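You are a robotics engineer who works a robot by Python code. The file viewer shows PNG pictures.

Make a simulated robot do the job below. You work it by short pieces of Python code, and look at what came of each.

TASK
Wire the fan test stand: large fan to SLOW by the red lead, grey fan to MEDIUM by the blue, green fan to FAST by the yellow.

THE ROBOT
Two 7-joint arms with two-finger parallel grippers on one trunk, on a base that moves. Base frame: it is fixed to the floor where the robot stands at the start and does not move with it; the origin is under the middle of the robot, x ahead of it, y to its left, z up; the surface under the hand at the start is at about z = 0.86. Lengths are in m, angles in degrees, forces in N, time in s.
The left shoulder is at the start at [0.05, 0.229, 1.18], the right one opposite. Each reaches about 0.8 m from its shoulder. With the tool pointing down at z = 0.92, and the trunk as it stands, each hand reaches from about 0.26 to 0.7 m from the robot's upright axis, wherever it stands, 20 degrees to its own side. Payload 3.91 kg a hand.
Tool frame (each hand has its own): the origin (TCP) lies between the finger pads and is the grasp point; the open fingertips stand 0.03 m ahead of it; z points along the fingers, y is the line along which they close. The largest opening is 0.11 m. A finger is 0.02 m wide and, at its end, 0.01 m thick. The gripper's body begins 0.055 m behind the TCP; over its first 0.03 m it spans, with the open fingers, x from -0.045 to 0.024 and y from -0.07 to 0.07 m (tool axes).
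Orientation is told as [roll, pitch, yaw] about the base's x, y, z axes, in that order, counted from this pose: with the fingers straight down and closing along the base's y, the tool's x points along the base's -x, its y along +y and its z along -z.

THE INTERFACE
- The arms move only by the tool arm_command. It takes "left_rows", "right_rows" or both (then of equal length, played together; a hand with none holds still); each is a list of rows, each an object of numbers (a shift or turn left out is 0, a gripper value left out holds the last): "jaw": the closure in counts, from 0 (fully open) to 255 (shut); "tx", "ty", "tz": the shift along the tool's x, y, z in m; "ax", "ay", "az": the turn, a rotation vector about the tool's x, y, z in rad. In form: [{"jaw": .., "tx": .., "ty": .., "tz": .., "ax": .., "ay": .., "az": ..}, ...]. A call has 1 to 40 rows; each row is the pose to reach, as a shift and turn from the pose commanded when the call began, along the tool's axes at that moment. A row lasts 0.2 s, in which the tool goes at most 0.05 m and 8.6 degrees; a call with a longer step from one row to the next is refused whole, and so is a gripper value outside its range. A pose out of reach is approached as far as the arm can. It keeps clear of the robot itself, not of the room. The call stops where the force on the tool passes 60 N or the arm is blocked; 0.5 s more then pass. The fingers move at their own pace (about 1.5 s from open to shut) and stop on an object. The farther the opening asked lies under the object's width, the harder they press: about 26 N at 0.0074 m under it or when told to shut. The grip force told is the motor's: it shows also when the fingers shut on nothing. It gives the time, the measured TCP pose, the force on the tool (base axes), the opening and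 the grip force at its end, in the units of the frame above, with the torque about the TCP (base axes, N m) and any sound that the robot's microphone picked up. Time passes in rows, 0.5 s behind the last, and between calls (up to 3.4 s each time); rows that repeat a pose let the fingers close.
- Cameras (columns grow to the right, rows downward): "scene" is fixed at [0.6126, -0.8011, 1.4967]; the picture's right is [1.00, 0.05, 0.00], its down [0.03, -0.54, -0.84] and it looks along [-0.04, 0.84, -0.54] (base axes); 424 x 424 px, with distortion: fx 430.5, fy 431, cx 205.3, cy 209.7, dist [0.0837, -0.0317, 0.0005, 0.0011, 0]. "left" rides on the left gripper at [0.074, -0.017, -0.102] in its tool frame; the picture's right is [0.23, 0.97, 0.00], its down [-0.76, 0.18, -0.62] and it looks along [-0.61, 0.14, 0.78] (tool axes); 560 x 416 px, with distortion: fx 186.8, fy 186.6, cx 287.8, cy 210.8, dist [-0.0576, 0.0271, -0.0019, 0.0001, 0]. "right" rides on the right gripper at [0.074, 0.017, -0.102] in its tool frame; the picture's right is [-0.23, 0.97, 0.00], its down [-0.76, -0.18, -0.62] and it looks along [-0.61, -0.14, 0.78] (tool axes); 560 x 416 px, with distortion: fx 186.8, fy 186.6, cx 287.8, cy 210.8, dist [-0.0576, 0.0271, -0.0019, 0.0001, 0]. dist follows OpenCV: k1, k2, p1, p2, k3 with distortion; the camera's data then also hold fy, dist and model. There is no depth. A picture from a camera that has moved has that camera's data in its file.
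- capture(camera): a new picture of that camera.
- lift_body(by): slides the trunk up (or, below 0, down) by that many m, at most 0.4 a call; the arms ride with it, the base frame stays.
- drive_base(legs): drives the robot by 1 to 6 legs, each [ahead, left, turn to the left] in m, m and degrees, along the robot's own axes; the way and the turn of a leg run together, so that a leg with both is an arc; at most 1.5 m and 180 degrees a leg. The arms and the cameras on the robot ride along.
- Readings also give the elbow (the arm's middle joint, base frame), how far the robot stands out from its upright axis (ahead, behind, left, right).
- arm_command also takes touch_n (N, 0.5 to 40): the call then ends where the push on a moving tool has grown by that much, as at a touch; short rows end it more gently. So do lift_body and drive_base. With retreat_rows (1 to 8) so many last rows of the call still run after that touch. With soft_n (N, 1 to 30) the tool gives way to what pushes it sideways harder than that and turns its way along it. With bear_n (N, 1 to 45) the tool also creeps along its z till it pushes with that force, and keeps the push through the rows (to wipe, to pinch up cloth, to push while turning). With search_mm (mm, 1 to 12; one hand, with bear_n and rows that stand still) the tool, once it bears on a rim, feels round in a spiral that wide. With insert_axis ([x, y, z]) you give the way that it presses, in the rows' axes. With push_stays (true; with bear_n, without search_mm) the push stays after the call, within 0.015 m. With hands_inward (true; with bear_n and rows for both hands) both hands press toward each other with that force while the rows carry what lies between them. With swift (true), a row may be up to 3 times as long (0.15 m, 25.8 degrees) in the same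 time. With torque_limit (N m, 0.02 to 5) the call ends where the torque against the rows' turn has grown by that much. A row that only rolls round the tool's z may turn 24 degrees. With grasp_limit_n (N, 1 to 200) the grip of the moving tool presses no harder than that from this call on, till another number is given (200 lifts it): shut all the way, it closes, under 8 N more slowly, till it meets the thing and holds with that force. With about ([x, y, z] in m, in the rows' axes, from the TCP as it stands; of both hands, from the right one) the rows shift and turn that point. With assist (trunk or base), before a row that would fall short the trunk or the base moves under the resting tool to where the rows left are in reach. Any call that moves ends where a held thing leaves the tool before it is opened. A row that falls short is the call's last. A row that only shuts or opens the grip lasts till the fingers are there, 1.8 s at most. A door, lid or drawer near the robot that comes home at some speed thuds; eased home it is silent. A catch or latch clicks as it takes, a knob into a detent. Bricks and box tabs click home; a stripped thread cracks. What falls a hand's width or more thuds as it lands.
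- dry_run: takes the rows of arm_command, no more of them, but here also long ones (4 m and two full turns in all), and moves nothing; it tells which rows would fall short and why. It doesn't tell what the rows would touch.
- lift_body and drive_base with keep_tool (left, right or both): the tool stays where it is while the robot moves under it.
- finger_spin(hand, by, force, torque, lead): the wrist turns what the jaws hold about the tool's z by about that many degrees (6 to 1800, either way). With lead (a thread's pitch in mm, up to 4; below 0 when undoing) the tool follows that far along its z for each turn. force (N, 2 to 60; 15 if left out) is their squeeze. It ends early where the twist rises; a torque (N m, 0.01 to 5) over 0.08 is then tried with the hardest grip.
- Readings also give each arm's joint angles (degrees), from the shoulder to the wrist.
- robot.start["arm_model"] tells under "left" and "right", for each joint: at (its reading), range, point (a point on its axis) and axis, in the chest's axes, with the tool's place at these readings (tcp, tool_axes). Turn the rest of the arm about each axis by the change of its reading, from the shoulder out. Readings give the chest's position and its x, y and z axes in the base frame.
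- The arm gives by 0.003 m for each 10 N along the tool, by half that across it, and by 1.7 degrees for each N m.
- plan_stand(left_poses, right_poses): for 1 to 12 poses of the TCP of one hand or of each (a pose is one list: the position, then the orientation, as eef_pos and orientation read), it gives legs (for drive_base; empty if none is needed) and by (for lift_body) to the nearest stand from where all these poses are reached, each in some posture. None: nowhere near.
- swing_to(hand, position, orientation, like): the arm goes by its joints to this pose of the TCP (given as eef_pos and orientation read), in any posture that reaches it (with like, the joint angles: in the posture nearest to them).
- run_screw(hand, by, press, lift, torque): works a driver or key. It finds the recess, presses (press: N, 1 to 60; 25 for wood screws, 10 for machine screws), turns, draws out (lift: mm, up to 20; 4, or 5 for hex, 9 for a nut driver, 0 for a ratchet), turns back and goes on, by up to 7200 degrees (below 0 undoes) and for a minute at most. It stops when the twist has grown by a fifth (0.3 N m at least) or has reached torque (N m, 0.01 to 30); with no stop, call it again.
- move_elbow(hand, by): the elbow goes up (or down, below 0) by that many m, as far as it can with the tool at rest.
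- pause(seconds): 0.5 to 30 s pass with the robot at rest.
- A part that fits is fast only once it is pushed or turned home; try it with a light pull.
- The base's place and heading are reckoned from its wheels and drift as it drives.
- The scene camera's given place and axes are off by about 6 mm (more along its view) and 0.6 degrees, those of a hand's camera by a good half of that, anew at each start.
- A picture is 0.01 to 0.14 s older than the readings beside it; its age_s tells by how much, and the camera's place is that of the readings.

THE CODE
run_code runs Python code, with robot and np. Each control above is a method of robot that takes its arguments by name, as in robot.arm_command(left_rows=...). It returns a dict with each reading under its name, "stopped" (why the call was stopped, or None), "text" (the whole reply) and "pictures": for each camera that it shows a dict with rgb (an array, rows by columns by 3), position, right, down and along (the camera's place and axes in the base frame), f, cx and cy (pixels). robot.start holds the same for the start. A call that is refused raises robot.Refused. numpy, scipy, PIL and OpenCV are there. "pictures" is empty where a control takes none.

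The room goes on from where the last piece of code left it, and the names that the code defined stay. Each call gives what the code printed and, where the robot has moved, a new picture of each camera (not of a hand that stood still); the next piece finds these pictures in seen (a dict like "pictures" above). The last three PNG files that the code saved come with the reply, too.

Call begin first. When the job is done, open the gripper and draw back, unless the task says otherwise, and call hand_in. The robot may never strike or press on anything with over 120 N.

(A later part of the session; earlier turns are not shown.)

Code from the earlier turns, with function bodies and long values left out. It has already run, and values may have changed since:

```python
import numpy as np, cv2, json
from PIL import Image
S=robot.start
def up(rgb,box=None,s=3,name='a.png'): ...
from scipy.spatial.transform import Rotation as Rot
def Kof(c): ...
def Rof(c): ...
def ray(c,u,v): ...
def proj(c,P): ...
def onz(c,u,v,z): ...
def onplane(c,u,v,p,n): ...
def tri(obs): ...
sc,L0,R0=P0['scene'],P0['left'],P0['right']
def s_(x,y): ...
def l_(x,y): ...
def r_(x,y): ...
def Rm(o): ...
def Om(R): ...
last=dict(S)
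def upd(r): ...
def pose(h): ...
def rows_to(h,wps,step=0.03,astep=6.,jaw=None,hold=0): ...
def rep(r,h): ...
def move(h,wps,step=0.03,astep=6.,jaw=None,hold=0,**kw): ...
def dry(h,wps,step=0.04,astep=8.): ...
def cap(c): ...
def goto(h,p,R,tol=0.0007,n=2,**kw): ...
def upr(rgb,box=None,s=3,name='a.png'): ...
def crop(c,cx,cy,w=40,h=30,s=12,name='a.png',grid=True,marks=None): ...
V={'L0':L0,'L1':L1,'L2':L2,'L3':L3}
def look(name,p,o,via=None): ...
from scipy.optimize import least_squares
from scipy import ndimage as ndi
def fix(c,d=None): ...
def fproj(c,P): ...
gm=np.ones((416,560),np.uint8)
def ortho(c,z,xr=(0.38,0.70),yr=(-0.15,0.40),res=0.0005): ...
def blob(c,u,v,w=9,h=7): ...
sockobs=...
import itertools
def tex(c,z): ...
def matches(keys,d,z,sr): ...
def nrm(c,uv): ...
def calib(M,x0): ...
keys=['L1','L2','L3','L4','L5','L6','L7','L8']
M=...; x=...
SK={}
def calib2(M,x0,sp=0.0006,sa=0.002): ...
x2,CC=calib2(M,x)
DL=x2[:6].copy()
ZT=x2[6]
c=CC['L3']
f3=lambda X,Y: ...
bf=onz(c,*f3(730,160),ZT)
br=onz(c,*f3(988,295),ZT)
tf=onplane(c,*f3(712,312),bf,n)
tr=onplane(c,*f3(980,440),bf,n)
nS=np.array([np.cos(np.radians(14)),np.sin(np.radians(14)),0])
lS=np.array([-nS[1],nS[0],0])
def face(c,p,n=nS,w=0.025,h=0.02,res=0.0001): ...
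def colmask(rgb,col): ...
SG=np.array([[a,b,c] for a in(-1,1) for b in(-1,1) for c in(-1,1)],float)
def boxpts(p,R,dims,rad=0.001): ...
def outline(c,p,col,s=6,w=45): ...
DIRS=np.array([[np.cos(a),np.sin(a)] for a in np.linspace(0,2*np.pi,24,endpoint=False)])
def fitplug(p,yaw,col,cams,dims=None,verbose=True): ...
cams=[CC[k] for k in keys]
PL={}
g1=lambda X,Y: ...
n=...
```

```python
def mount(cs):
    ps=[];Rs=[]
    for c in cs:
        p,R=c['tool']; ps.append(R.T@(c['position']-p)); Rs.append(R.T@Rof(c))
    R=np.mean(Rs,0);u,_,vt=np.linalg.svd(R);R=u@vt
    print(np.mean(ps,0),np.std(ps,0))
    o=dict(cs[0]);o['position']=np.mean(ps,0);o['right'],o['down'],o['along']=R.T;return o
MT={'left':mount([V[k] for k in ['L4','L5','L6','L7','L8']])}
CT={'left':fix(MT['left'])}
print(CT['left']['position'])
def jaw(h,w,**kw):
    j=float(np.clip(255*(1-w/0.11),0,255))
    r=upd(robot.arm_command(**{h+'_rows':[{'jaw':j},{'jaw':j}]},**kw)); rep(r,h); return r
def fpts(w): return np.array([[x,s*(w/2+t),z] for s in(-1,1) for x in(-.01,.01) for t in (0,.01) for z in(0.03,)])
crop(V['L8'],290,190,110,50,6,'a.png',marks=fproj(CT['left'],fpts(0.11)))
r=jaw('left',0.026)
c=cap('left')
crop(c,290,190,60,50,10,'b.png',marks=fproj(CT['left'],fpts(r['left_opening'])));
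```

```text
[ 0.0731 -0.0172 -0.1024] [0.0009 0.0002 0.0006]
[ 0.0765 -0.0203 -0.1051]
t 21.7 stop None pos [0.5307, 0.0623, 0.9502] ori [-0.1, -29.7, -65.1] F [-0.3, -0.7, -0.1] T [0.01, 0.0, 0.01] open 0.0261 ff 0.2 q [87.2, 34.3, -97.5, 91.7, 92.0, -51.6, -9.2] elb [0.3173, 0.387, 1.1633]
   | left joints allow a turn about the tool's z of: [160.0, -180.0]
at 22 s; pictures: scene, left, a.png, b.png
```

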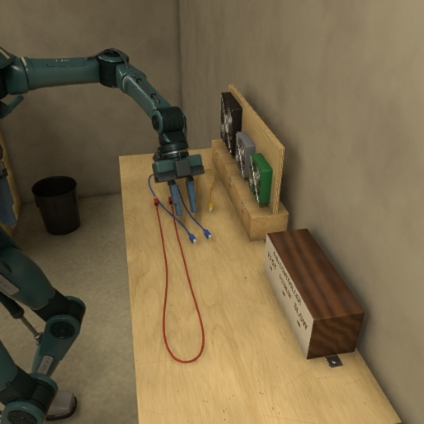

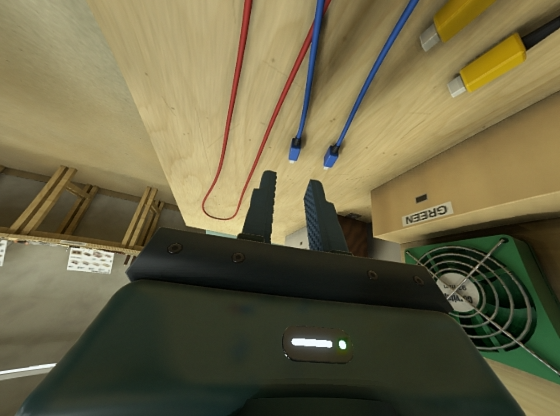

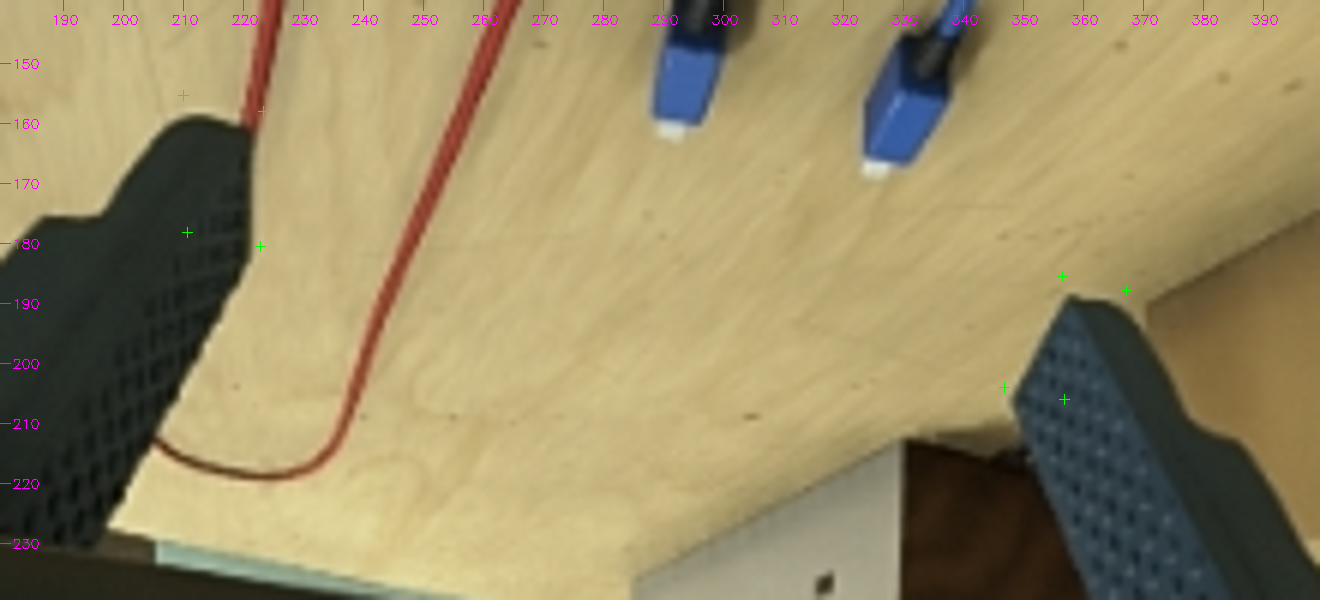

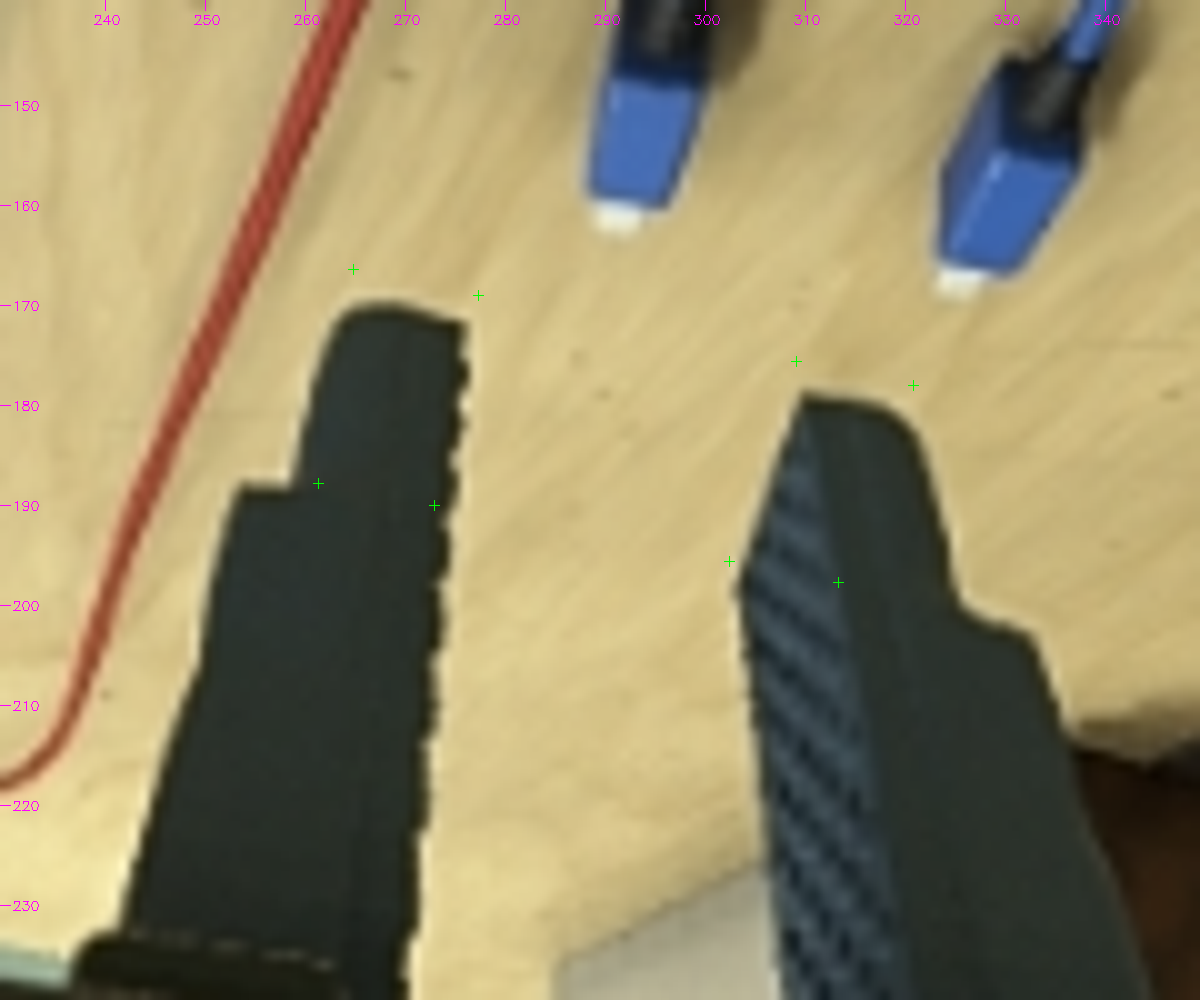

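```python
def snap(h):
    r=upd(robot.pause(seconds=0.5)); c=cap(h); c['tool']=pose(h); c['open']=r[h+'_opening']; return c
a=dict(L0);a['tool']=(np.array(S['left_eef_pos']),Rm(S['left_orientation']))
b=dict(c);b['tool']=pose('left')
c2=snap('left')
for q in (a,b,c2): mount([q])
MT['left']=mount([a,b,c2]); CT['left']=fix(MT['left'])
fo=[((.01,-.055),(221.2,160.6)),((-.01,-.055),(221,182)),((.01,.055),(358,189)),((-.01,.055),(348.5,206.3)),((.01,-.013),(276,171.7)),((.01,.013),(309.8,178.8)),((-.01,.013),(303,198.5))]
def res(x): return np.concatenate([fproj(CT['left'],np.array([p[0]*x[3]+x[0],p[1]+x[1]+np.sign(p[1])*x[4],x[2]]))[0]-uv for p,uv in fo])
f=least_squares(res,[0,0,0.03,1,0]);print(f.x,f.fun)
# touch table
r=move('left',[([0.55,0.0,0.96],[0,0,-20]),([0.62,-0.03,0.93],[0,0,-20]),([0.62,-0.03,0.899],[0,0,-20])],hold=2)
r=move('left',[([0.62,-0.03,0.883],[0,0,-20])],step=0.001,touch_n=3)
```

```text
[ 0.0726 -0.0163 -0.1023] [0. 0. 0.]
[ 0.072  -0.0176 -0.1017] [0. 0. 0.]
[ 0.072  -0.0176 -0.1017] [0. 0. 0.]
[ 0.0722 -0.0172 -0.1019] [0.0003 0.0006 0.0003]
[-0.0011 -0.0001  0.0271  0.9539  0.0006] [-0.1521  0.2805 -0.1203  0.5514 -0.0392 -0.3622 -0.0418  0.0766  0.0944
  0.1325 -0.0093 -0.1272  0.2895 -0.6138]
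t 25.3 stop None pos [0.6041, -0.0242, 0.937] ori [-0.2, -0.1, -19.8] F [-0.3, 0.4, 0.7] T [0.01, -0.01, 0.01] open 0.0261 ff 0.1 q [85.6, -19.2, -100.5, 10.7, 98.3, -84.1, 10.1] elb [0.335, 0.1083, 1.1554]
   | left hand out of reach, approached as far as the arm can: row 12 (row 12: the arm is stretched; short by 0.019 m and 0.0 degrees)
   | left joints allow a turn about the tool's z of: [180.0, -160.0]
Traceback (most recent call last):
  File "code15", line 14, in <module>
    r=move('left',[([0.62,-0.03,0.883],[0,0,-20])],step=0.001,touch_n=3)
  File "code3", line 36, in move
    r=upd(robot.arm_command(**{h+'_rows':rows},**kw)); rep(r,h); return r
          ~~~~~~~~~~~~~~~~~^^^^^^^^^^^^^^^^^^^^^^^^^
Refused: the rows must be a list of 1 to 40 entries
at 25 s; pictures: scene, left
```

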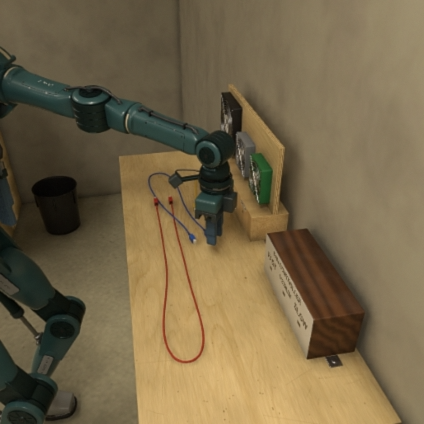

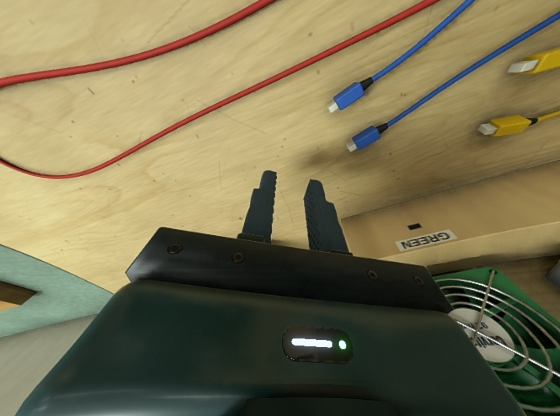

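```python
MT['left']['position']=np.array([0.0734,-0.0172,-0.102]); CT['left']=fix(MT['left'])
print(dry('left',[([0.55,0.05,1.0],[0,0,0]),([0.33,0.22,1.08],[0,0,10])])['text'])
r=move('left',[([0.55,0.05,1.0],[0,0,0]),([0.33,0.22,1.08],[0,0,10])],hold=2)
r=move('left',[([0.33,0.22,1.08],[0,40,10])],hold=2)
print(r['stands out'],r['robot x, y, heading'])
c=cap('left'); V['B1']=c
up(c['rgb'],(0,0,560,260),2.5,'a.png')
for n,(u,v) in dict(wheel=(75,403),wheel2=(60,418)).items(): print(n,onz(sc,u,v,0.05))
print('knee',tri([(sc,82,305),(fix(L0),290,50)]))
for n,(u,v) in dict(footR=(183,106),footL=(329,102)).items(): print(n,onz(fix(L0),u,v,0.0),onz(fix(L0),u,v,0.0)@nS,onz(fix(L0),u,v,0.0)@lS)
```

```text
every row is in reach
every row is in reach
t 28.9 stop None pos [0.3295, 0.218, 1.0776] ori [-0.2, -0.3, 10.0] F [-0.3, 0.4, -0.9] T [-0.01, 0.01, -0.02] open 0.0261 ff 0.0 q [112.3, 61.6, -96.4, 130.8, 106.3, -92.9, 79.1] elb [0.2018, 0.4901, 1.2429]
   | left joints allow a turn about the tool's z of: [250.0, -90.0]
t 30.8 stop None pos [0.3297, 0.2226, 1.0811] ori [0.0, 40.1, 9.9] F [-0.1, -1.0, 0.4] T [-0.04, -0.01, -0.03] open 0.0261 ff 0.0 q [104.0, 52.9, -100.2, 104.8, 134.6, -107.3, 66.4] elb [0.2489, 0.4638, 1.2283]
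   | left joints allow a turn about the tool's z of: [240.0, -120.0]
[0.51, 0.295, 0.53, 0.597] [-0.0024, -0.0, 0.1]
wheel [0.0971 0.1303 0.05  ]
wheel2 [0.0624 0.0735 0.05  ]
knee (array([0.1884, 0.1553, 0.5154]), [array([ 1.6, -0.3]), array([-0.2, -2. ])])
footR [ 0.5697 -0.426   0.    ] 0.44976340386323865 -0.5511515208989826
footL [0.352  0.4444 0.    ] 0.44908736294676677 0.3460262336288832
at 31 s; pictures: scene, left, a.png
```

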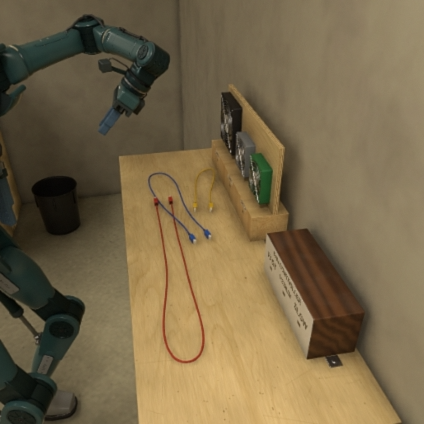

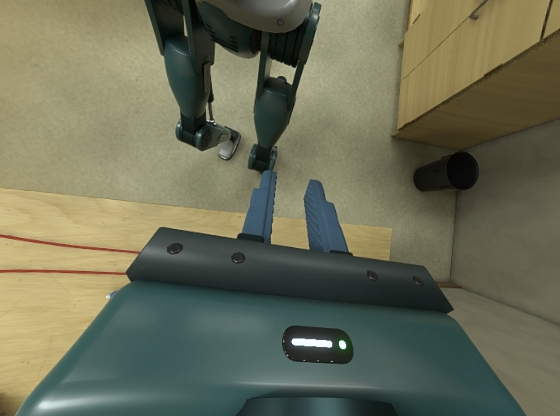

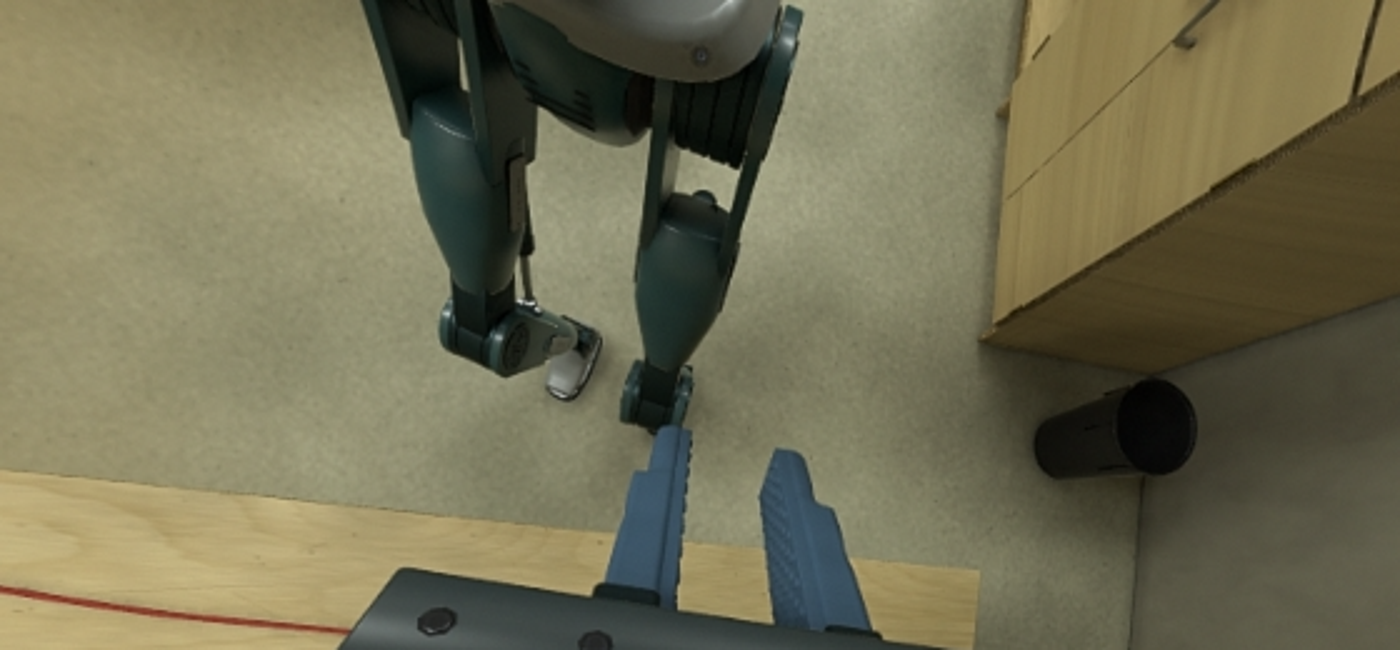

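```python
r=move('left',[([0.33,0.22,1.10],[0,-10,0])],hold=1)
r=upd(robot.drive_base(legs=[[0,0,14],[0.11,-0.10,0]])); rep(r,'left');rep(r,'right');print(r['robot x, y, heading'],r['chest position'],r['stands out'])
```

```text
t 33.1 stop None pos [0.3326, 0.2198, 1.1014] ori [0.2, -10.0, 0.2] F [0.0, 0.2, 0.5] T [0.0, 0.03, 0.01] open 0.0261 ff 0.2 q [115.3, 63.3, -93.0, 135.4, 102.3, -92.9, 72.5] elb [0.1922, 0.4988, 1.2489]
   | left joints allow a turn about the tool's z of: [240.0, -100.0]
t 35.8 stop None pos [0.3995, 0.2229, 1.1011] ori [0.4, -9.9, 14.0] F [-0.1, -0.4, 0.3] T [-0.01, 0.05, 0.0] open 0.0261 ff 0.0 q [115.2, 63.3, -93.1, 135.4, 102.3, -92.9, 72.3] elb [0.1972, 0.4577, 1.2508]
t 35.8 stop None pos [0.506, -0.3465, 1.1712] ori [-0.2, -0.2, -6.3] F [0.0, 0.2, 1.0] T [0.01, -0.03, 0.03] open 0.1098 ff 0.1 q [131.8, 82.6, -97.1, 122.0, -66.0, 115.7, -115.3] elb [0.3514, -0.564, 1.2233]
[0.1313, -0.0696, 13.7] [0.1308, -0.0699, 1.1857] [0.365, 0.295, 0.555, 0.597]
at 36 s; pictures: scene, right, left
```

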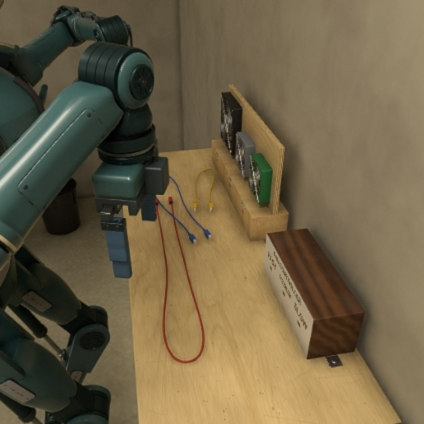

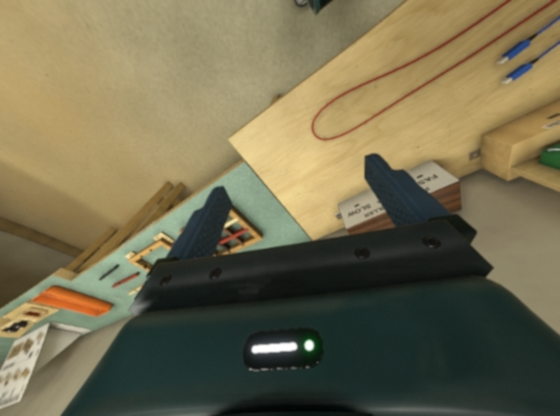

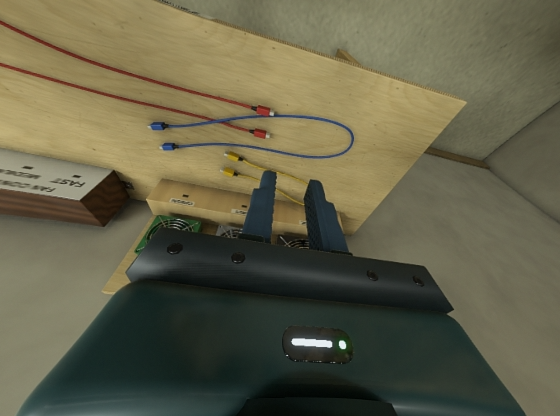

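```python
def W(n,l,z): return nS*n+lS*l+np.array([0,0,z])
def NL(p): p=np.array(p); return np.array([p@nS,p@lS,p[2]])
def safe(h,wps,**kw):
    rows=rows_to(h,wps,0.04,8.)
    t=robot.dry_run(**{h+'_rows':rows})['text']
    if 'every row is in reach' not in t: print(t); raise RuntimeError('reach')
    r=move(h,wps,**kw)
    return r
VR={}
def lookh(h,D,name,p,o,via=None):
    r=safe(h,(via or [])+[(p,o)],hold=1); assert not r['stopped']
    D[name]=snap(h); return D[name]
lookh('right',VR,'R1',W(0.56,-0.33,1.0),[0,-10,14])
jaw('right',0.03)
lookh('right',VR,'R2',W(0.60,-0.37,0.94),[0,-35,14])
lookh('right',VR,'R3',W(0.58,-0.27,0.95),[0,-30,-20])
lookh('right',VR,'R4',W(0.59,-0.27,0.94),[0,-30,50])
lookh('right',VR,'R5',W(0.55,-0.12,0.95),[0,-25,85])
Image.fromarray(np.vstack([np.hstack([VR[k]['rgb'][:270] for k in ks]) for ks in (('R1','R2'),('R3','R4'))])).resize((1680,810),Image.BICUBIC).save('a.png')
crop(VR['R2'],290,190,140,70,5,'b.png');
```

```text
t 38.1 stop None pos [0.6242, -0.185, 1.0002] ori [0.2, -9.8, 14.3] F [-0.9, 0.5, 0.0] T [0.01, -0.03, 0.02] open 0.1098 ff 0.0 q [104.5, 54.3, -108.0, 113.1, -93.0, 75.6, -121.6] elb [0.4774, -0.4646, 1.2292]
   | right joints allow a turn about the tool's z of: [290.0, -50.0]
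t 40.1 stop None pos [0.6243, -0.185, 1.0005] ori [0.2, -9.9, 14.2] F [0.4, 0.6, -0.2] T [0.0, 0.02, 0.04] open 0.0298 ff 0.0 q [104.5, 54.4, -107.9, 113.2, -93.1, 75.6, -121.6] elb [0.4765, -0.4695, 1.2287]
   | right joints allow a turn about the tool's z of: [290.0, -50.0]
t 41.7 stop None pos [0.6726, -0.2147, 0.938] ori [0.0, -35.1, 13.8] F [-0.8, -0.7, 0.5] T [0.01, 0.04, 0.01] open 0.0298 ff 0.0 q [95.8, 62.6, -115.1, 118.5, -132.9, 55.7, -107.0] elb [0.4547, -0.5001, 1.1909]
   | right joints allow a turn about the tool's z of: [340.0, -80.0]
t 43.9 stop None pos [0.6272, -0.1227, 0.9518] ori [-0.1, -30.1, -19.9] F [0.2, -0.3, 0.9] T [-0.01, -0.07, -0.01] open 0.0298 ff 0.0 q [92.1, 36.3, -106.4, 114.1, -122.4, 88.0, -63.9] elb [0.5286, -0.3804, 1.1908]
   | right joints allow a turn about the tool's z of: [260.0, -120.0]
t 47.4 stop None pos [0.638, -0.1175, 0.9397] ori [0.0, -30.1, 49.8] F [-0.6, 0.1, -0.3] T [0.02, 0.01, 0.0] open 0.0298 ff 0.0 q [99.3, 52.4, -116.0, 114.8, -110.7, 44.6, -144.4] elb [0.487, -0.4603, 1.2049]
   | right joints allow a turn about the tool's z of: [330.0, -30.0]
right hand would fall short: row 5 (row 5: joint 7 at its end (1 is at the shoulder); short by 0.007 m and 2.0 degrees; another posture of the arm reaches the last pose; with assist the robot looks for a place from which the rows are in reach)
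Traceback (most recent call last):
  File "code18", line 19, in <module>
    lookh('right',VR,'R5',W(0.55,-0.12,0.95),[0,-25,85])
    ~~~~~^^^^^^^^^^^^^^^^^^^^^^^^^^^^^^^^^^^^^^^^^^^^^^^
  File "code18", line 12, in lookh
    r=safe(h,(via or [])+[(p,o)],hold=1); assert not r['stopped']
  File "code18", line 7, in safe
    if 'every row is in reach' not in t: print(t); raise RuntimeError('reach')
                                                   ^^^^^^^^^^^^^^^^^^^^^^^^^^^
RuntimeError: reach
at 48 s; pictures: scene, right
```

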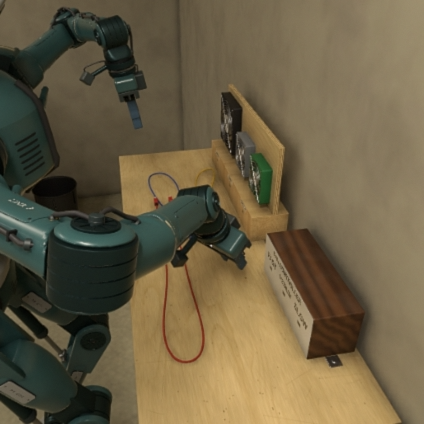

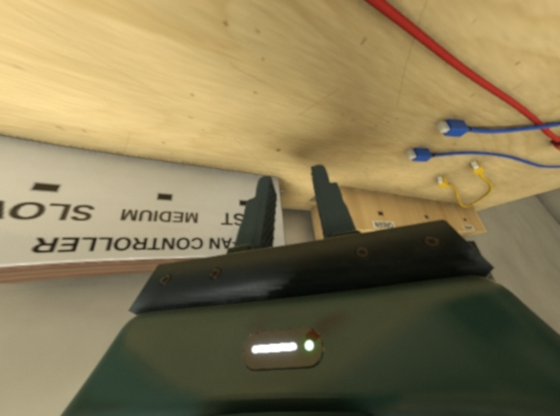

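```python
lookh('right',VR,'R5',W(0.60,-0.12,0.95),[0,-30,14])
lookh('right',VR,'R6',W(0.54,-0.17,0.96),[0,-10,-45])
Image.fromarray(np.vstack([np.hstack([VR[k]['rgb'][:270] for k in ks]) for ks in (('R1','R2'),('R3','R4'),('R5','R6'))])).resize((1680,1215),Image.BICUBIC).save('a.png')
crop(VR['R2'],290,190,140,70,5,'b.png');crop(VR['R1'],290,190,140,70,5,'c.png');
```

```text
t 49.6 stop None pos [0.6103, 0.0292, 0.9495] ori [-0.2, -29.8, 14.2] F [-0.3, -0.4, 0.1] T [-0.01, 0.01, 0.01] open 0.0298 ff 0.1 q [93.5, 17.8, -105.9, 103.2, -120.9, 74.4, -87.0] elb [0.5432, -0.2836, 1.1928]
   | right joints allow a turn about the tool's z of: [300.0, -100.0]
t 52.7 stop None pos [0.566, -0.0358, 0.9599] ori [0.1, -10.0, -45.2] F [0.2, 0.2, 0.0] T [0.02, -0.05, -0.01] open 0.0298 ff 0.1 q [89.6, 23.3, -96.1, 103.3, -98.4, 91.5, -40.7] elb [0.5429, -0.3118, 1.1781]
   | right joints allow a turn about the tool's z of: [220.0, -130.0]
at 53 s; pictures: scene, right, a.png, b.png, c.png
```

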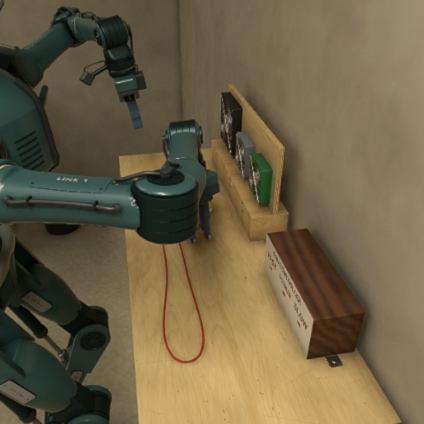

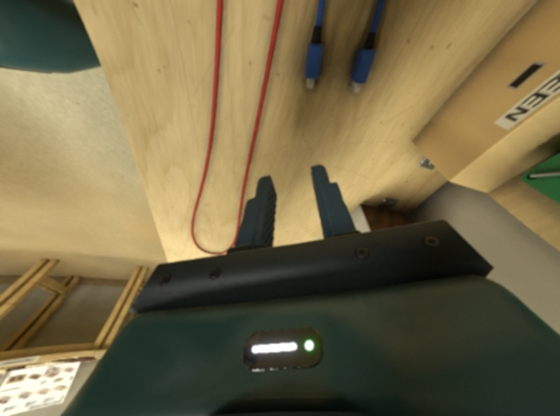

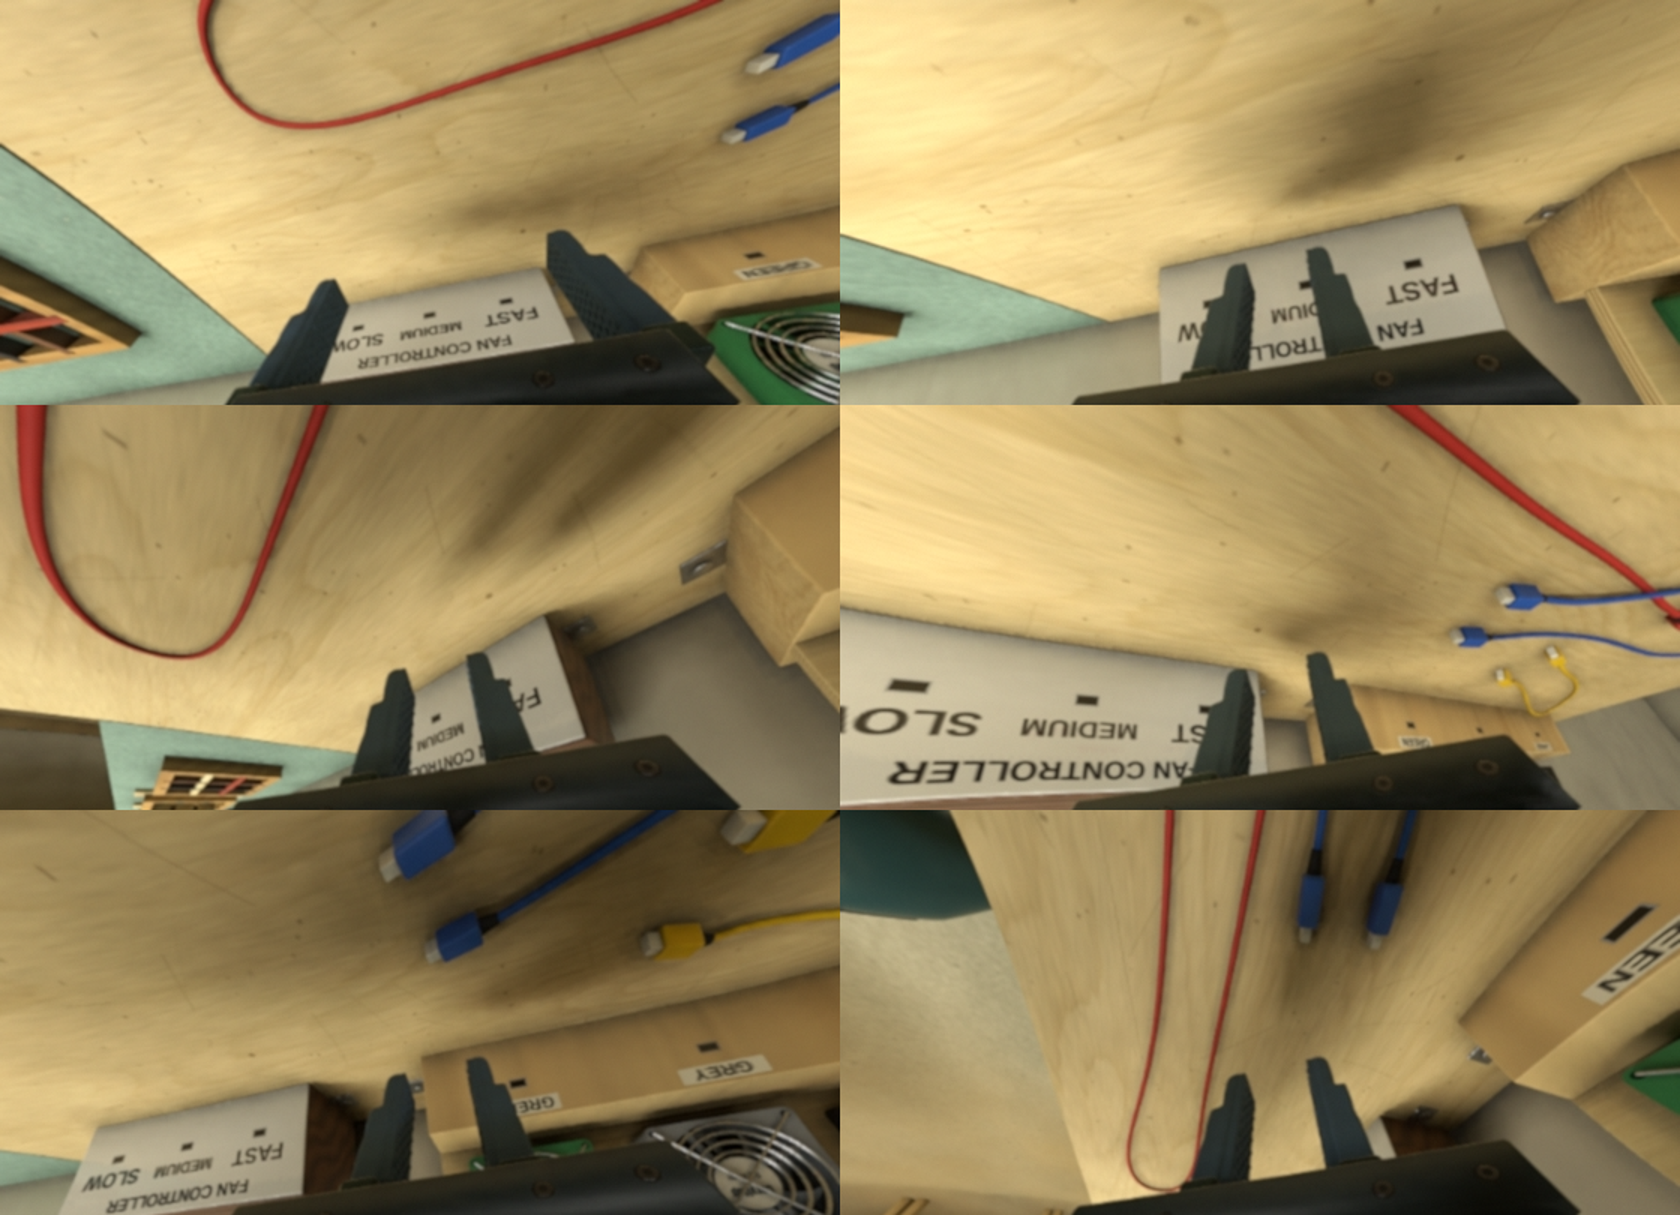

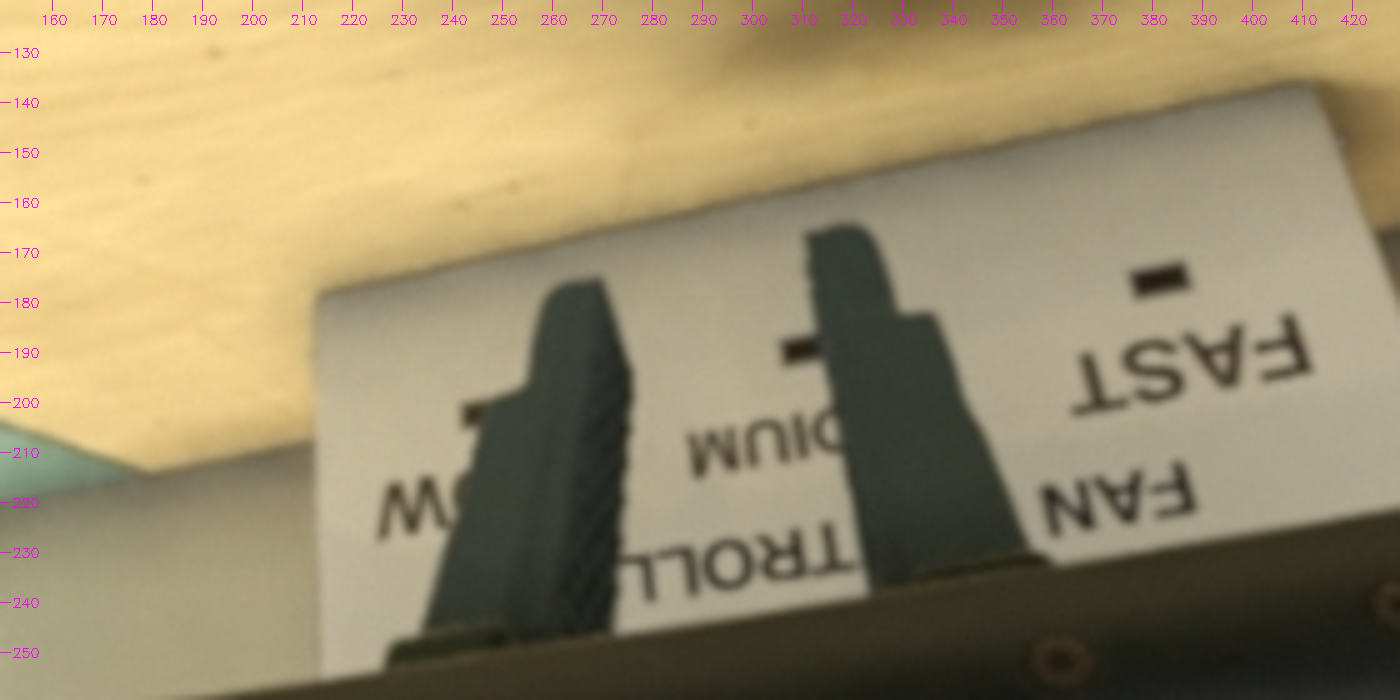

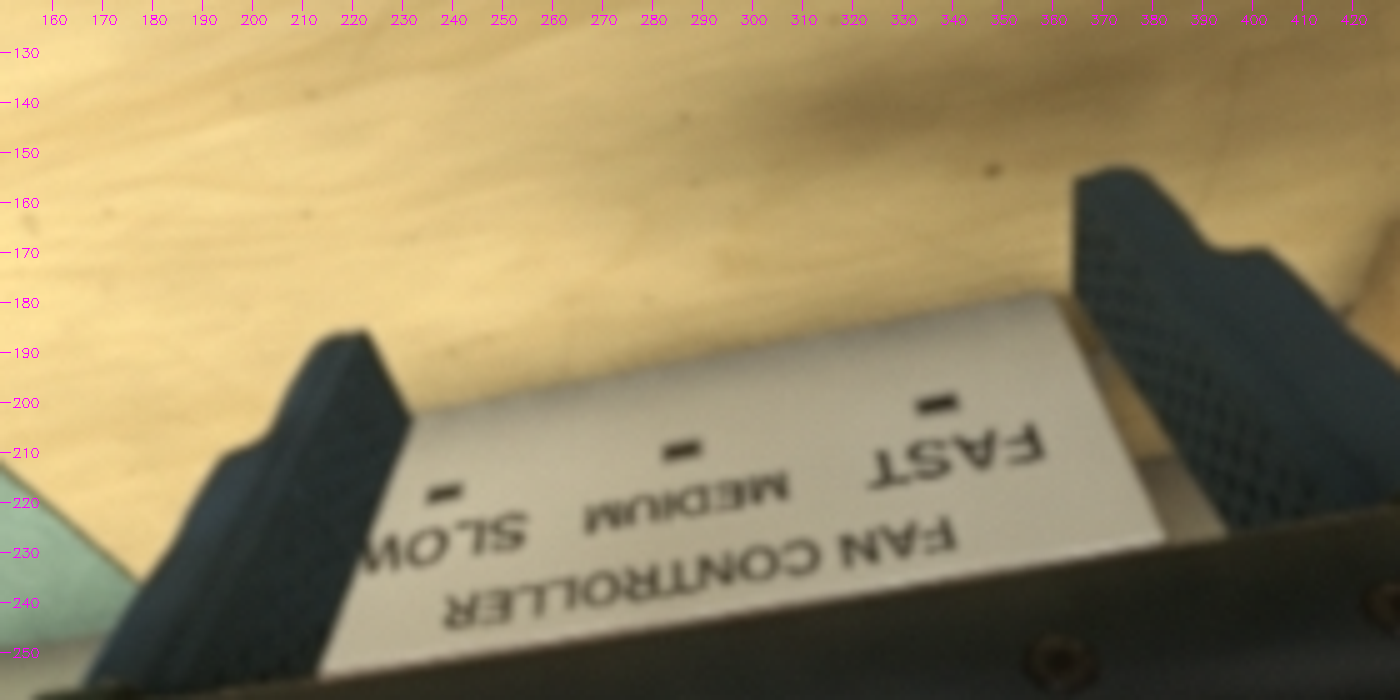

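```python
MT['right']=mount(list(VR.values()))
def gmask(c,h):
    m=np.ones((416,560),np.uint8); w=c.get('open',0.11); ct=CT.get(h,MT[h])
    for s in(-1,1):
        P=np.array([[x,s*(w/2+t),z] for x in(-.014,.014) for t,z in ((-.003,.033),(.014,.033),(-.003,-.05),(.028,-.05),(.019,.014))])
        cv2.fillConvexPoly(m,cv2.convexHull(fproj(ct,P).astype(np.int32)),0)
    poly=[(0,416),(100,265),(150,215),(425,252),(460,305),(560,400),(560,416)] if h=='left' else [(0,416),(125,305),(150,255),(450,210),(500,255),(560,320),(560,416)]
    cv2.fillPoly(m,[np.array(poly)],0); return m
def ortho2(c,z,h,nr=(0.38,0.70),lr=(-0.55,0.30),res=0.0005,maxd=0.3):
    ns=np.arange(*nr,res); ls=np.arange(*lr,res); N,L=np.meshgrid(ns,ls,indexing='ij')
    P=N.reshape(-1,1)*nS+L.reshape(-1,1)*lS+[0,0,z]; uv=fproj(c,P).astype(np.float32)
    mx=uv[:,0].reshape(N.shape);my=uv[:,1].reshape(N.shape)
    im=cv2.remap(c['rgb'],mx,my,cv2.INTER_CUBIC); m=cv2.remap(gmask(c,h),mx,my,cv2.INTER_NEAREST)
    d=P-c['position']; dist=np.linalg.norm(d,axis=1); m=m*((-d[:,2]/dist>0.35)&(dist<maxd)).reshape(N.shape)
    return im,m,ns,ls
def tex2(c,z,h):
    im,m,ns,ls=ortho2(c,z,h); hsv=cv2.cvtColor(im,cv2.COLOR_RGB2HSV).astype(float)
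    wood=(hsv[...,0]>15)&(hsv[...,0]<30)&(hsv[...,1]>55)&(hsv[...,1]<175)&(hsv[...,2]>60)
    ok=(m>0)&wood&((ns<0.66)&(ns>0.395))[:,None]; ok=ndi.binary_erosion(ok,iterations=7)
    g=np.log(im.astype(np.float32).mean(2)+1); g=cv2.GaussianBlur(g,(0,0),1.6)-cv2.GaussianBlur(g,(0,0),5)
    return g,ok,ns,ls
def matches2(C,H,z,sr,pairs=None):
    T={k:tex2(C[k],z,H[k]) for k in C}; out=[]; w=18
    for a,b in pairs or itertools.combinations(C,2):
        ga,ma,ns,ls=T[a]; gb,mb,_,_=T[b]
        mk=(ndi.minimum_filter(ma&mb,2*w+1)).astype(np.uint8)
        if not mk.any(): continue
        pts=cv2.goodFeaturesToTrack(ga,40,0.05,16,mask=mk,blockSize=7)
        if pts is None: continue
        for j,i in pts[:,0].astype(int):
            if min(i,j)<w+sr or i>ga.shape[0]-w-sr-1 or j>ga.shape[1]-w-sr-1: continue
            cc=cv2.matchTemplate(gb[i-w-sr:i+w+sr+1,j-w-sr:j+w+sr+1],ga[i-w:i+w+1,j-w:j+w+1],cv2.TM_CCOEFF_NORMED)
            p,q=np.unravel_index(cc.argmax(),cc.shape)
            if cc.max()<0.7 or min(p,q)==0 or max(p,q)==2*sr: continue
            dp=(cc[p-1,q]-cc[p+1,q])/(2*(cc[p-1,q]-2*cc[p,q]+cc[p+1,q])); dq=(cc[p,q-1]-cc[p,q+1])/(2*(cc[p,q-1]-2*cc[p,q]+cc[p,q+1]))
            out.append((a,b,fproj(C[a],W(ns[i],ls[j],z))[0],fproj(C[b],W(ns[i]+(p+dp-sr)*0.0005,ls[j]+(q+dq-sr)*0.0005,z))[0]))
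    return out
so={'FAST':{'R1':(337,200),'R2':(381.5,175.5),'R5':(173,214.7)},
'MEDIUM':{'R1':(286,209.5),'R3':(290.5,208.3),'R4':(164.5,196.5),'R5':(124,224)},
'SLOW':{'R1':(238.5,218),'R4':(45.5,187),'R5':(79,232.5)},
'GREEN':{'R1':(502.5,170),'R4':(380.5,213.3),'R5':(345,181.7),'R6':(525.5,75)},
'GREY':{'R4':(427.5,217),'R5':(472.5,157.5)}}
for s,o in so.items():
    for k in o:
        big=(s,k) in (('SLOW','R4'),('GREEN','R6'))
        o[k]=blob(VR[k],*o[k],w=20 if big else 10,h=(16 if k=='R6' else 7) if big else 5)
    print(s,tri([(VR[k],*o[k]) for k in o]))
foR=[((.01,.055),(364.5,155.3)),((-.01,.055),(364.3,177)),((.01,-.055),(223,185.5)),((-.01,-.055),(232,203)),((.01,.015),(310.3,166)),((.01,-.015),(269.6,175)),((-.01,-.015),(276,195))]
def calibR(M,x0):
    ks=list(VR); na=nrm(L0,[m[2] for m in M]); nb=nrm(L0,[m[3] for m in M]); A=np.array([m[0] for m in M]);B=np.array([m[1] for m in M])
    def cams(x): return {k:fix(fix(VR[k],x[:6]),x[7+6*i:13+6*i]) for i,k in enumerate(ks)}
    def res(x):
        C=cams(x); Pa=np.zeros((len(M),3));Pb=Pa.copy()
        for k in VR:
            for sel,n,P in((A==k,na,Pa),(B==k,nb,Pb)):
                if sel.any():
                    d=n[sel]@Rof(C[k]).T; o=C[k]['position']; P[sel]=o+d*((x[6]-o[2])/d[:,2])[:,None]
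        r=list(((Pa-Pb)[:,:2]*1000/0.4).ravel())
        for s,o in so.items():
            P,_=tri([(C[k],*o[k]) for k in o])
            for k in o: r+=list((fproj(C[k],P)[0]-o[k])/0.25)
        e=x[7:].reshape(-1,6)/np.r_[[.0006]*3,[.0015]*3]
        return np.array(r+list(x[:3]/0.003)+list(x[3:6]/0.005)+list(e.ravel())+[(x[6]-ZT)/0.001])
    f=least_squares(res,x0,loss='soft_l1',f_scale=1.5,x_scale=0.001,max_nfev=25)
    print(len(M),f.x[:7],'median',np.median(np.abs(f.fun[:2*len(M)]))*0.4); return f.x,cams(f.x)
xr=np.r_[np.zeros(6),ZT,np.zeros(6*len(VR))]; CR={k:VR[k] for k in VR}
for sr in (20,8):
    MR=matches2(CR,{k:'right' for k in VR},xr[6],sr); xr,CR=calibR(MR,xr)
print(xr[7:].reshape(-1,6)*1000)
SKR={}
for s,o in so.items():
    SKR[s],e=tri([(CR[k],*o[k]) for k in o]); print(s,SKR[s],NL(SKR[s]),np.abs(e).max(),SK.get(s))
DR=xr[:6].copy(); CT['right']=fix(MT['right'],DR)
def res(x): return np.concatenate([fproj(CT['right'],np.array([p[0]*.96+x[0],p[1]+x[1]+np.sign(p[1])*x[3],x[2]]))[0]-uv for p,uv in foR])
f=least_squares(res,[0,0,0.03,0]);print(f.x,f.fun)
```

```text
[ 0.0737  0.0182 -0.1016] [0.0009 0.001  0.0011]
FAST (array([ 0.7198, -0.108 ,  0.902 ]), [array([0.2, 0.5]), array([-0. , -0.1]), array([-0.3, -0.4])])
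MEDIUM (array([ 0.7389, -0.1804,  0.9011]), [array([0.4, 0.6]), array([-1.5, -0.1]), array([0.3, 1.1]), array([ 0.8, -0.8])])
SLOW (array([ 0.7556, -0.2539,  0.9016]), [array([-0. ,  0.4]), array([0.7, 1. ]), array([-0.5, -0.8])])
GREEN (array([0.6687, 0.1007, 0.9023]), [array([1.1, 0.7]), array([-1.2,  1.4]), array([ 0.6, -0.1]), array([-7.1, -1.4])])
GREY (array([0.6344, 0.2208, 0.903 ]), [array([-0.1,  0.7]), array([-0.1, -1.3])])
179 [-0.0041  0.0016  0.0006 -0.0058 -0.001   0.0027  0.8617] median 0.10422293680661943
183 [-0.0042  0.0016  0.0006 -0.0062 -0.0006  0.0025  0.8616] median 0.09238899480001894
[[ 0.623   0.0583 -0.4862  0.0149  1.2453  1.0345]
 [ 0.5691 -0.4401  0.2941  0.3386 -0.7785 -0.9526]
 [-0.4958  0.0568  0.1058 -0.1866  0.235  -0.7877]
 [-0.9719  0.2278  0.0696 -0.1403 -1.6101 -0.5989]
 [ 0.1875 -0.0688 -0.1988  0.9871  2.0987  1.6145]
 [-0.2098  0.1917  0.1984 -1.7016 -0.9397  0.164 ]]
FAST [ 0.7222 -0.1117  0.9035] [ 0.6737 -0.2831  0.9035] 0.1 None
MEDIUM [ 0.7399 -0.1845  0.9034] [ 0.6733 -0.358   0.9034] 0.1 None
SLOW [ 0.7575 -0.2572  0.9034] [ 0.6728 -0.4329  0.9034] 0.1 None
GREEN [0.6718 0.0971 0.9036] [ 0.6754 -0.0683  0.9036] 0.3 [0.6717 0.0975 0.9034]
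GREY [0.6411 0.2235 0.9036] [0.6761 0.0617 0.9036] 0.0 [0.64   0.2236 0.9038]
[-0.0013  0.0001  0.0292  0.0013] [-0.0946 -0.4894 -0.284   0.3986 -0.2585 -0.2588  0.2931  0.5454  0.372
  0.1201 -0.0893 -0.0321  0.0729 -0.2176]
at 53 s; pictures: none, as the robot has not moved
```

```python
for s in ('FAST','MEDIUM','SLOW'): SK[s]=SKR[s]
CT['left']['position']=CT['left']['position']+[0,0,0.0009]; CT['right']['position']=CT['right']['position']+[0.0013,0,-0.0012]
DD={'left':DL,'right':DR}; FT=0.028
EST={}
def rd(h): return np.array(last[h+'_eef_pos'],float),Rm(last[h+'_orientation'])
def blend(h,m,g):
    p,R=EST[h]; EST[h]=(p+g*(m[0]-p),R@Rot.from_rotvec(g*Rot.from_matrix(R.T@m[1]).as_rotvec()).as_matrix())
for h in('left','right'): EST[h]=rd(h)
def pose(h): return EST[h]
def move(h,wps,step=0.03,astep=6.,jaw=None,hold=1,quiet=False,**kw):
    rows=rows_to(h,wps,step,astep,jaw,hold); p0,R0_=EST[h]
    r=upd(robot.arm_command(**{h+'_rows':rows},**kw))
    e=rows[-1]; tgt=(p0+R0_@[e['tx'],e['ty'],e['tz']],R0_@Rot.from_rotvec([e['ax'],e['ay'],e['az']]).as_matrix())
    m=rd(h); err=m[0]-tgt[0]
    if r['stopped'] or np.linalg.norm(err)>0.005 or 'bear_n' in kw or 'soft_n' in kw: EST[h]=m
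    else: EST[h]=tgt; blend(h,m,0.2)
    if not quiet or r['stopped']:
        print(h,'stop',r['stopped'],'NL',NL(m[0]),'err',(err*1000).round(1),'ori',r[h+'_orientation'],'F',r[h+'_force'],'T',r[h+'_ft_torque'],'open',r[h+'_opening'],'ff',r[h+'_finger_force'],'q',np.round(r[h+'_joint angles']))
    for l in r['text'].split('\n'):
        if not any(l.startswith(x) for x in ('time:','left_','right_','trunk travel','robot x','stands out','chest ',h+' joints allow')): print('   |',l)
    return r
def snap(h,g=0.5):
    r=upd(robot.pause(seconds=0.5)); c=fix(cap(h),DD[h]); c['open']=r[h+'_opening']
    R=Rof(c)@Rof(CT[h]).T; p=c['position']-R@CT[h]['position']; c['tool']=(p,R)
    print('snap: cam-derived minus est',((p-EST[h][0])*1000).round(1),'rot',np.degrees(Rot.from_matrix(R@EST[h][1].T).as_rotvec()).round(2),'reading minus est',((rd(h)[0]-EST[h][0])*1000).round(1))
    blend(h,(p,R),g); 
    p,R=EST[h]; c['position']=p+R@CT[h]['position']; c['right'],c['down'],c['along']=(R@Rof(CT[h])).T; c['tool']=(p,R)
    return c
r=safe('right',[(W(0.58,-0.25,0.93),[0,0,14]),(W(0.58,-0.25,0.90),[0,0,14])])
c=snap('right'); z0=EST['right'][0][2]
r=move('right',[(W(0.58,-0.25,0.885),[0,0,14])],step=0.0005,hold=0,touch_n=3)
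c=snap('right')
r=move('right',[(W(0.58,-0.25,0.90),[0,0,14])])
c=snap('right')
```

```text
right stop None NL [ 0.5791 -0.2501  0.9002] err [-0.9 -0.3  0.2] ori [0.2, -0.2, 14.0] F [-0.6, 0.0, -0.8] T [0.04, 0.0, 0.02] open 0.0298 ff 0.2 q [  83.   36.  -98.   96.  -97.   79. -119.]
snap: cam-derived minus est [1.  0.6 0.6] rot [ 0.2  -0.08 -0.02] reading minus est [-1.1 -0.1  0.3]
right stop stopped in row 26 (right hand): the force on the tool changed by as much as was asked; the commanded pose now lies on the row's line, as far along as the tool got NL [ 0.5798 -0.2498  0.8897] err [-0.3  0.2  4.7] ori [-0.3, 0.0, 14.0] F [0.0, -1.1, -0.2] T [0.02, 0.02, 0.02] open 0.0298 ff 0.0 q [  82.   36.  -98.   96.  -98.   78. -119.]
   | stopped in row 26 (right hand): the force on the tool changed by as much as was asked; the commanded pose now lies on the row's line, as far along as the tool got
snap: cam-derived minus est [ 1.  -0.2  0.2] rot [ 0.03  0.03 -0.18] reading minus est [0.  0.1 0. ]
right stop None NL [ 0.5788 -0.2487  0.9005] err [-1.5  1.   0.5] ori [0.3, -0.2, 14.0] F [0.0, 0.7, 0.7] T [0.03, 0.0, 0.02] open 0.0298 ff 0.1 q [  83.   37.  -98.   97.  -97.   79. -119.]
snap: cam-derived minus est [ 0.1 -0.6 -0.5] rot [ 0.21 -0.07 -0.03] reading minus est [-1.   0.5  0.1]
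at 64 s; pictures: scene, right
```

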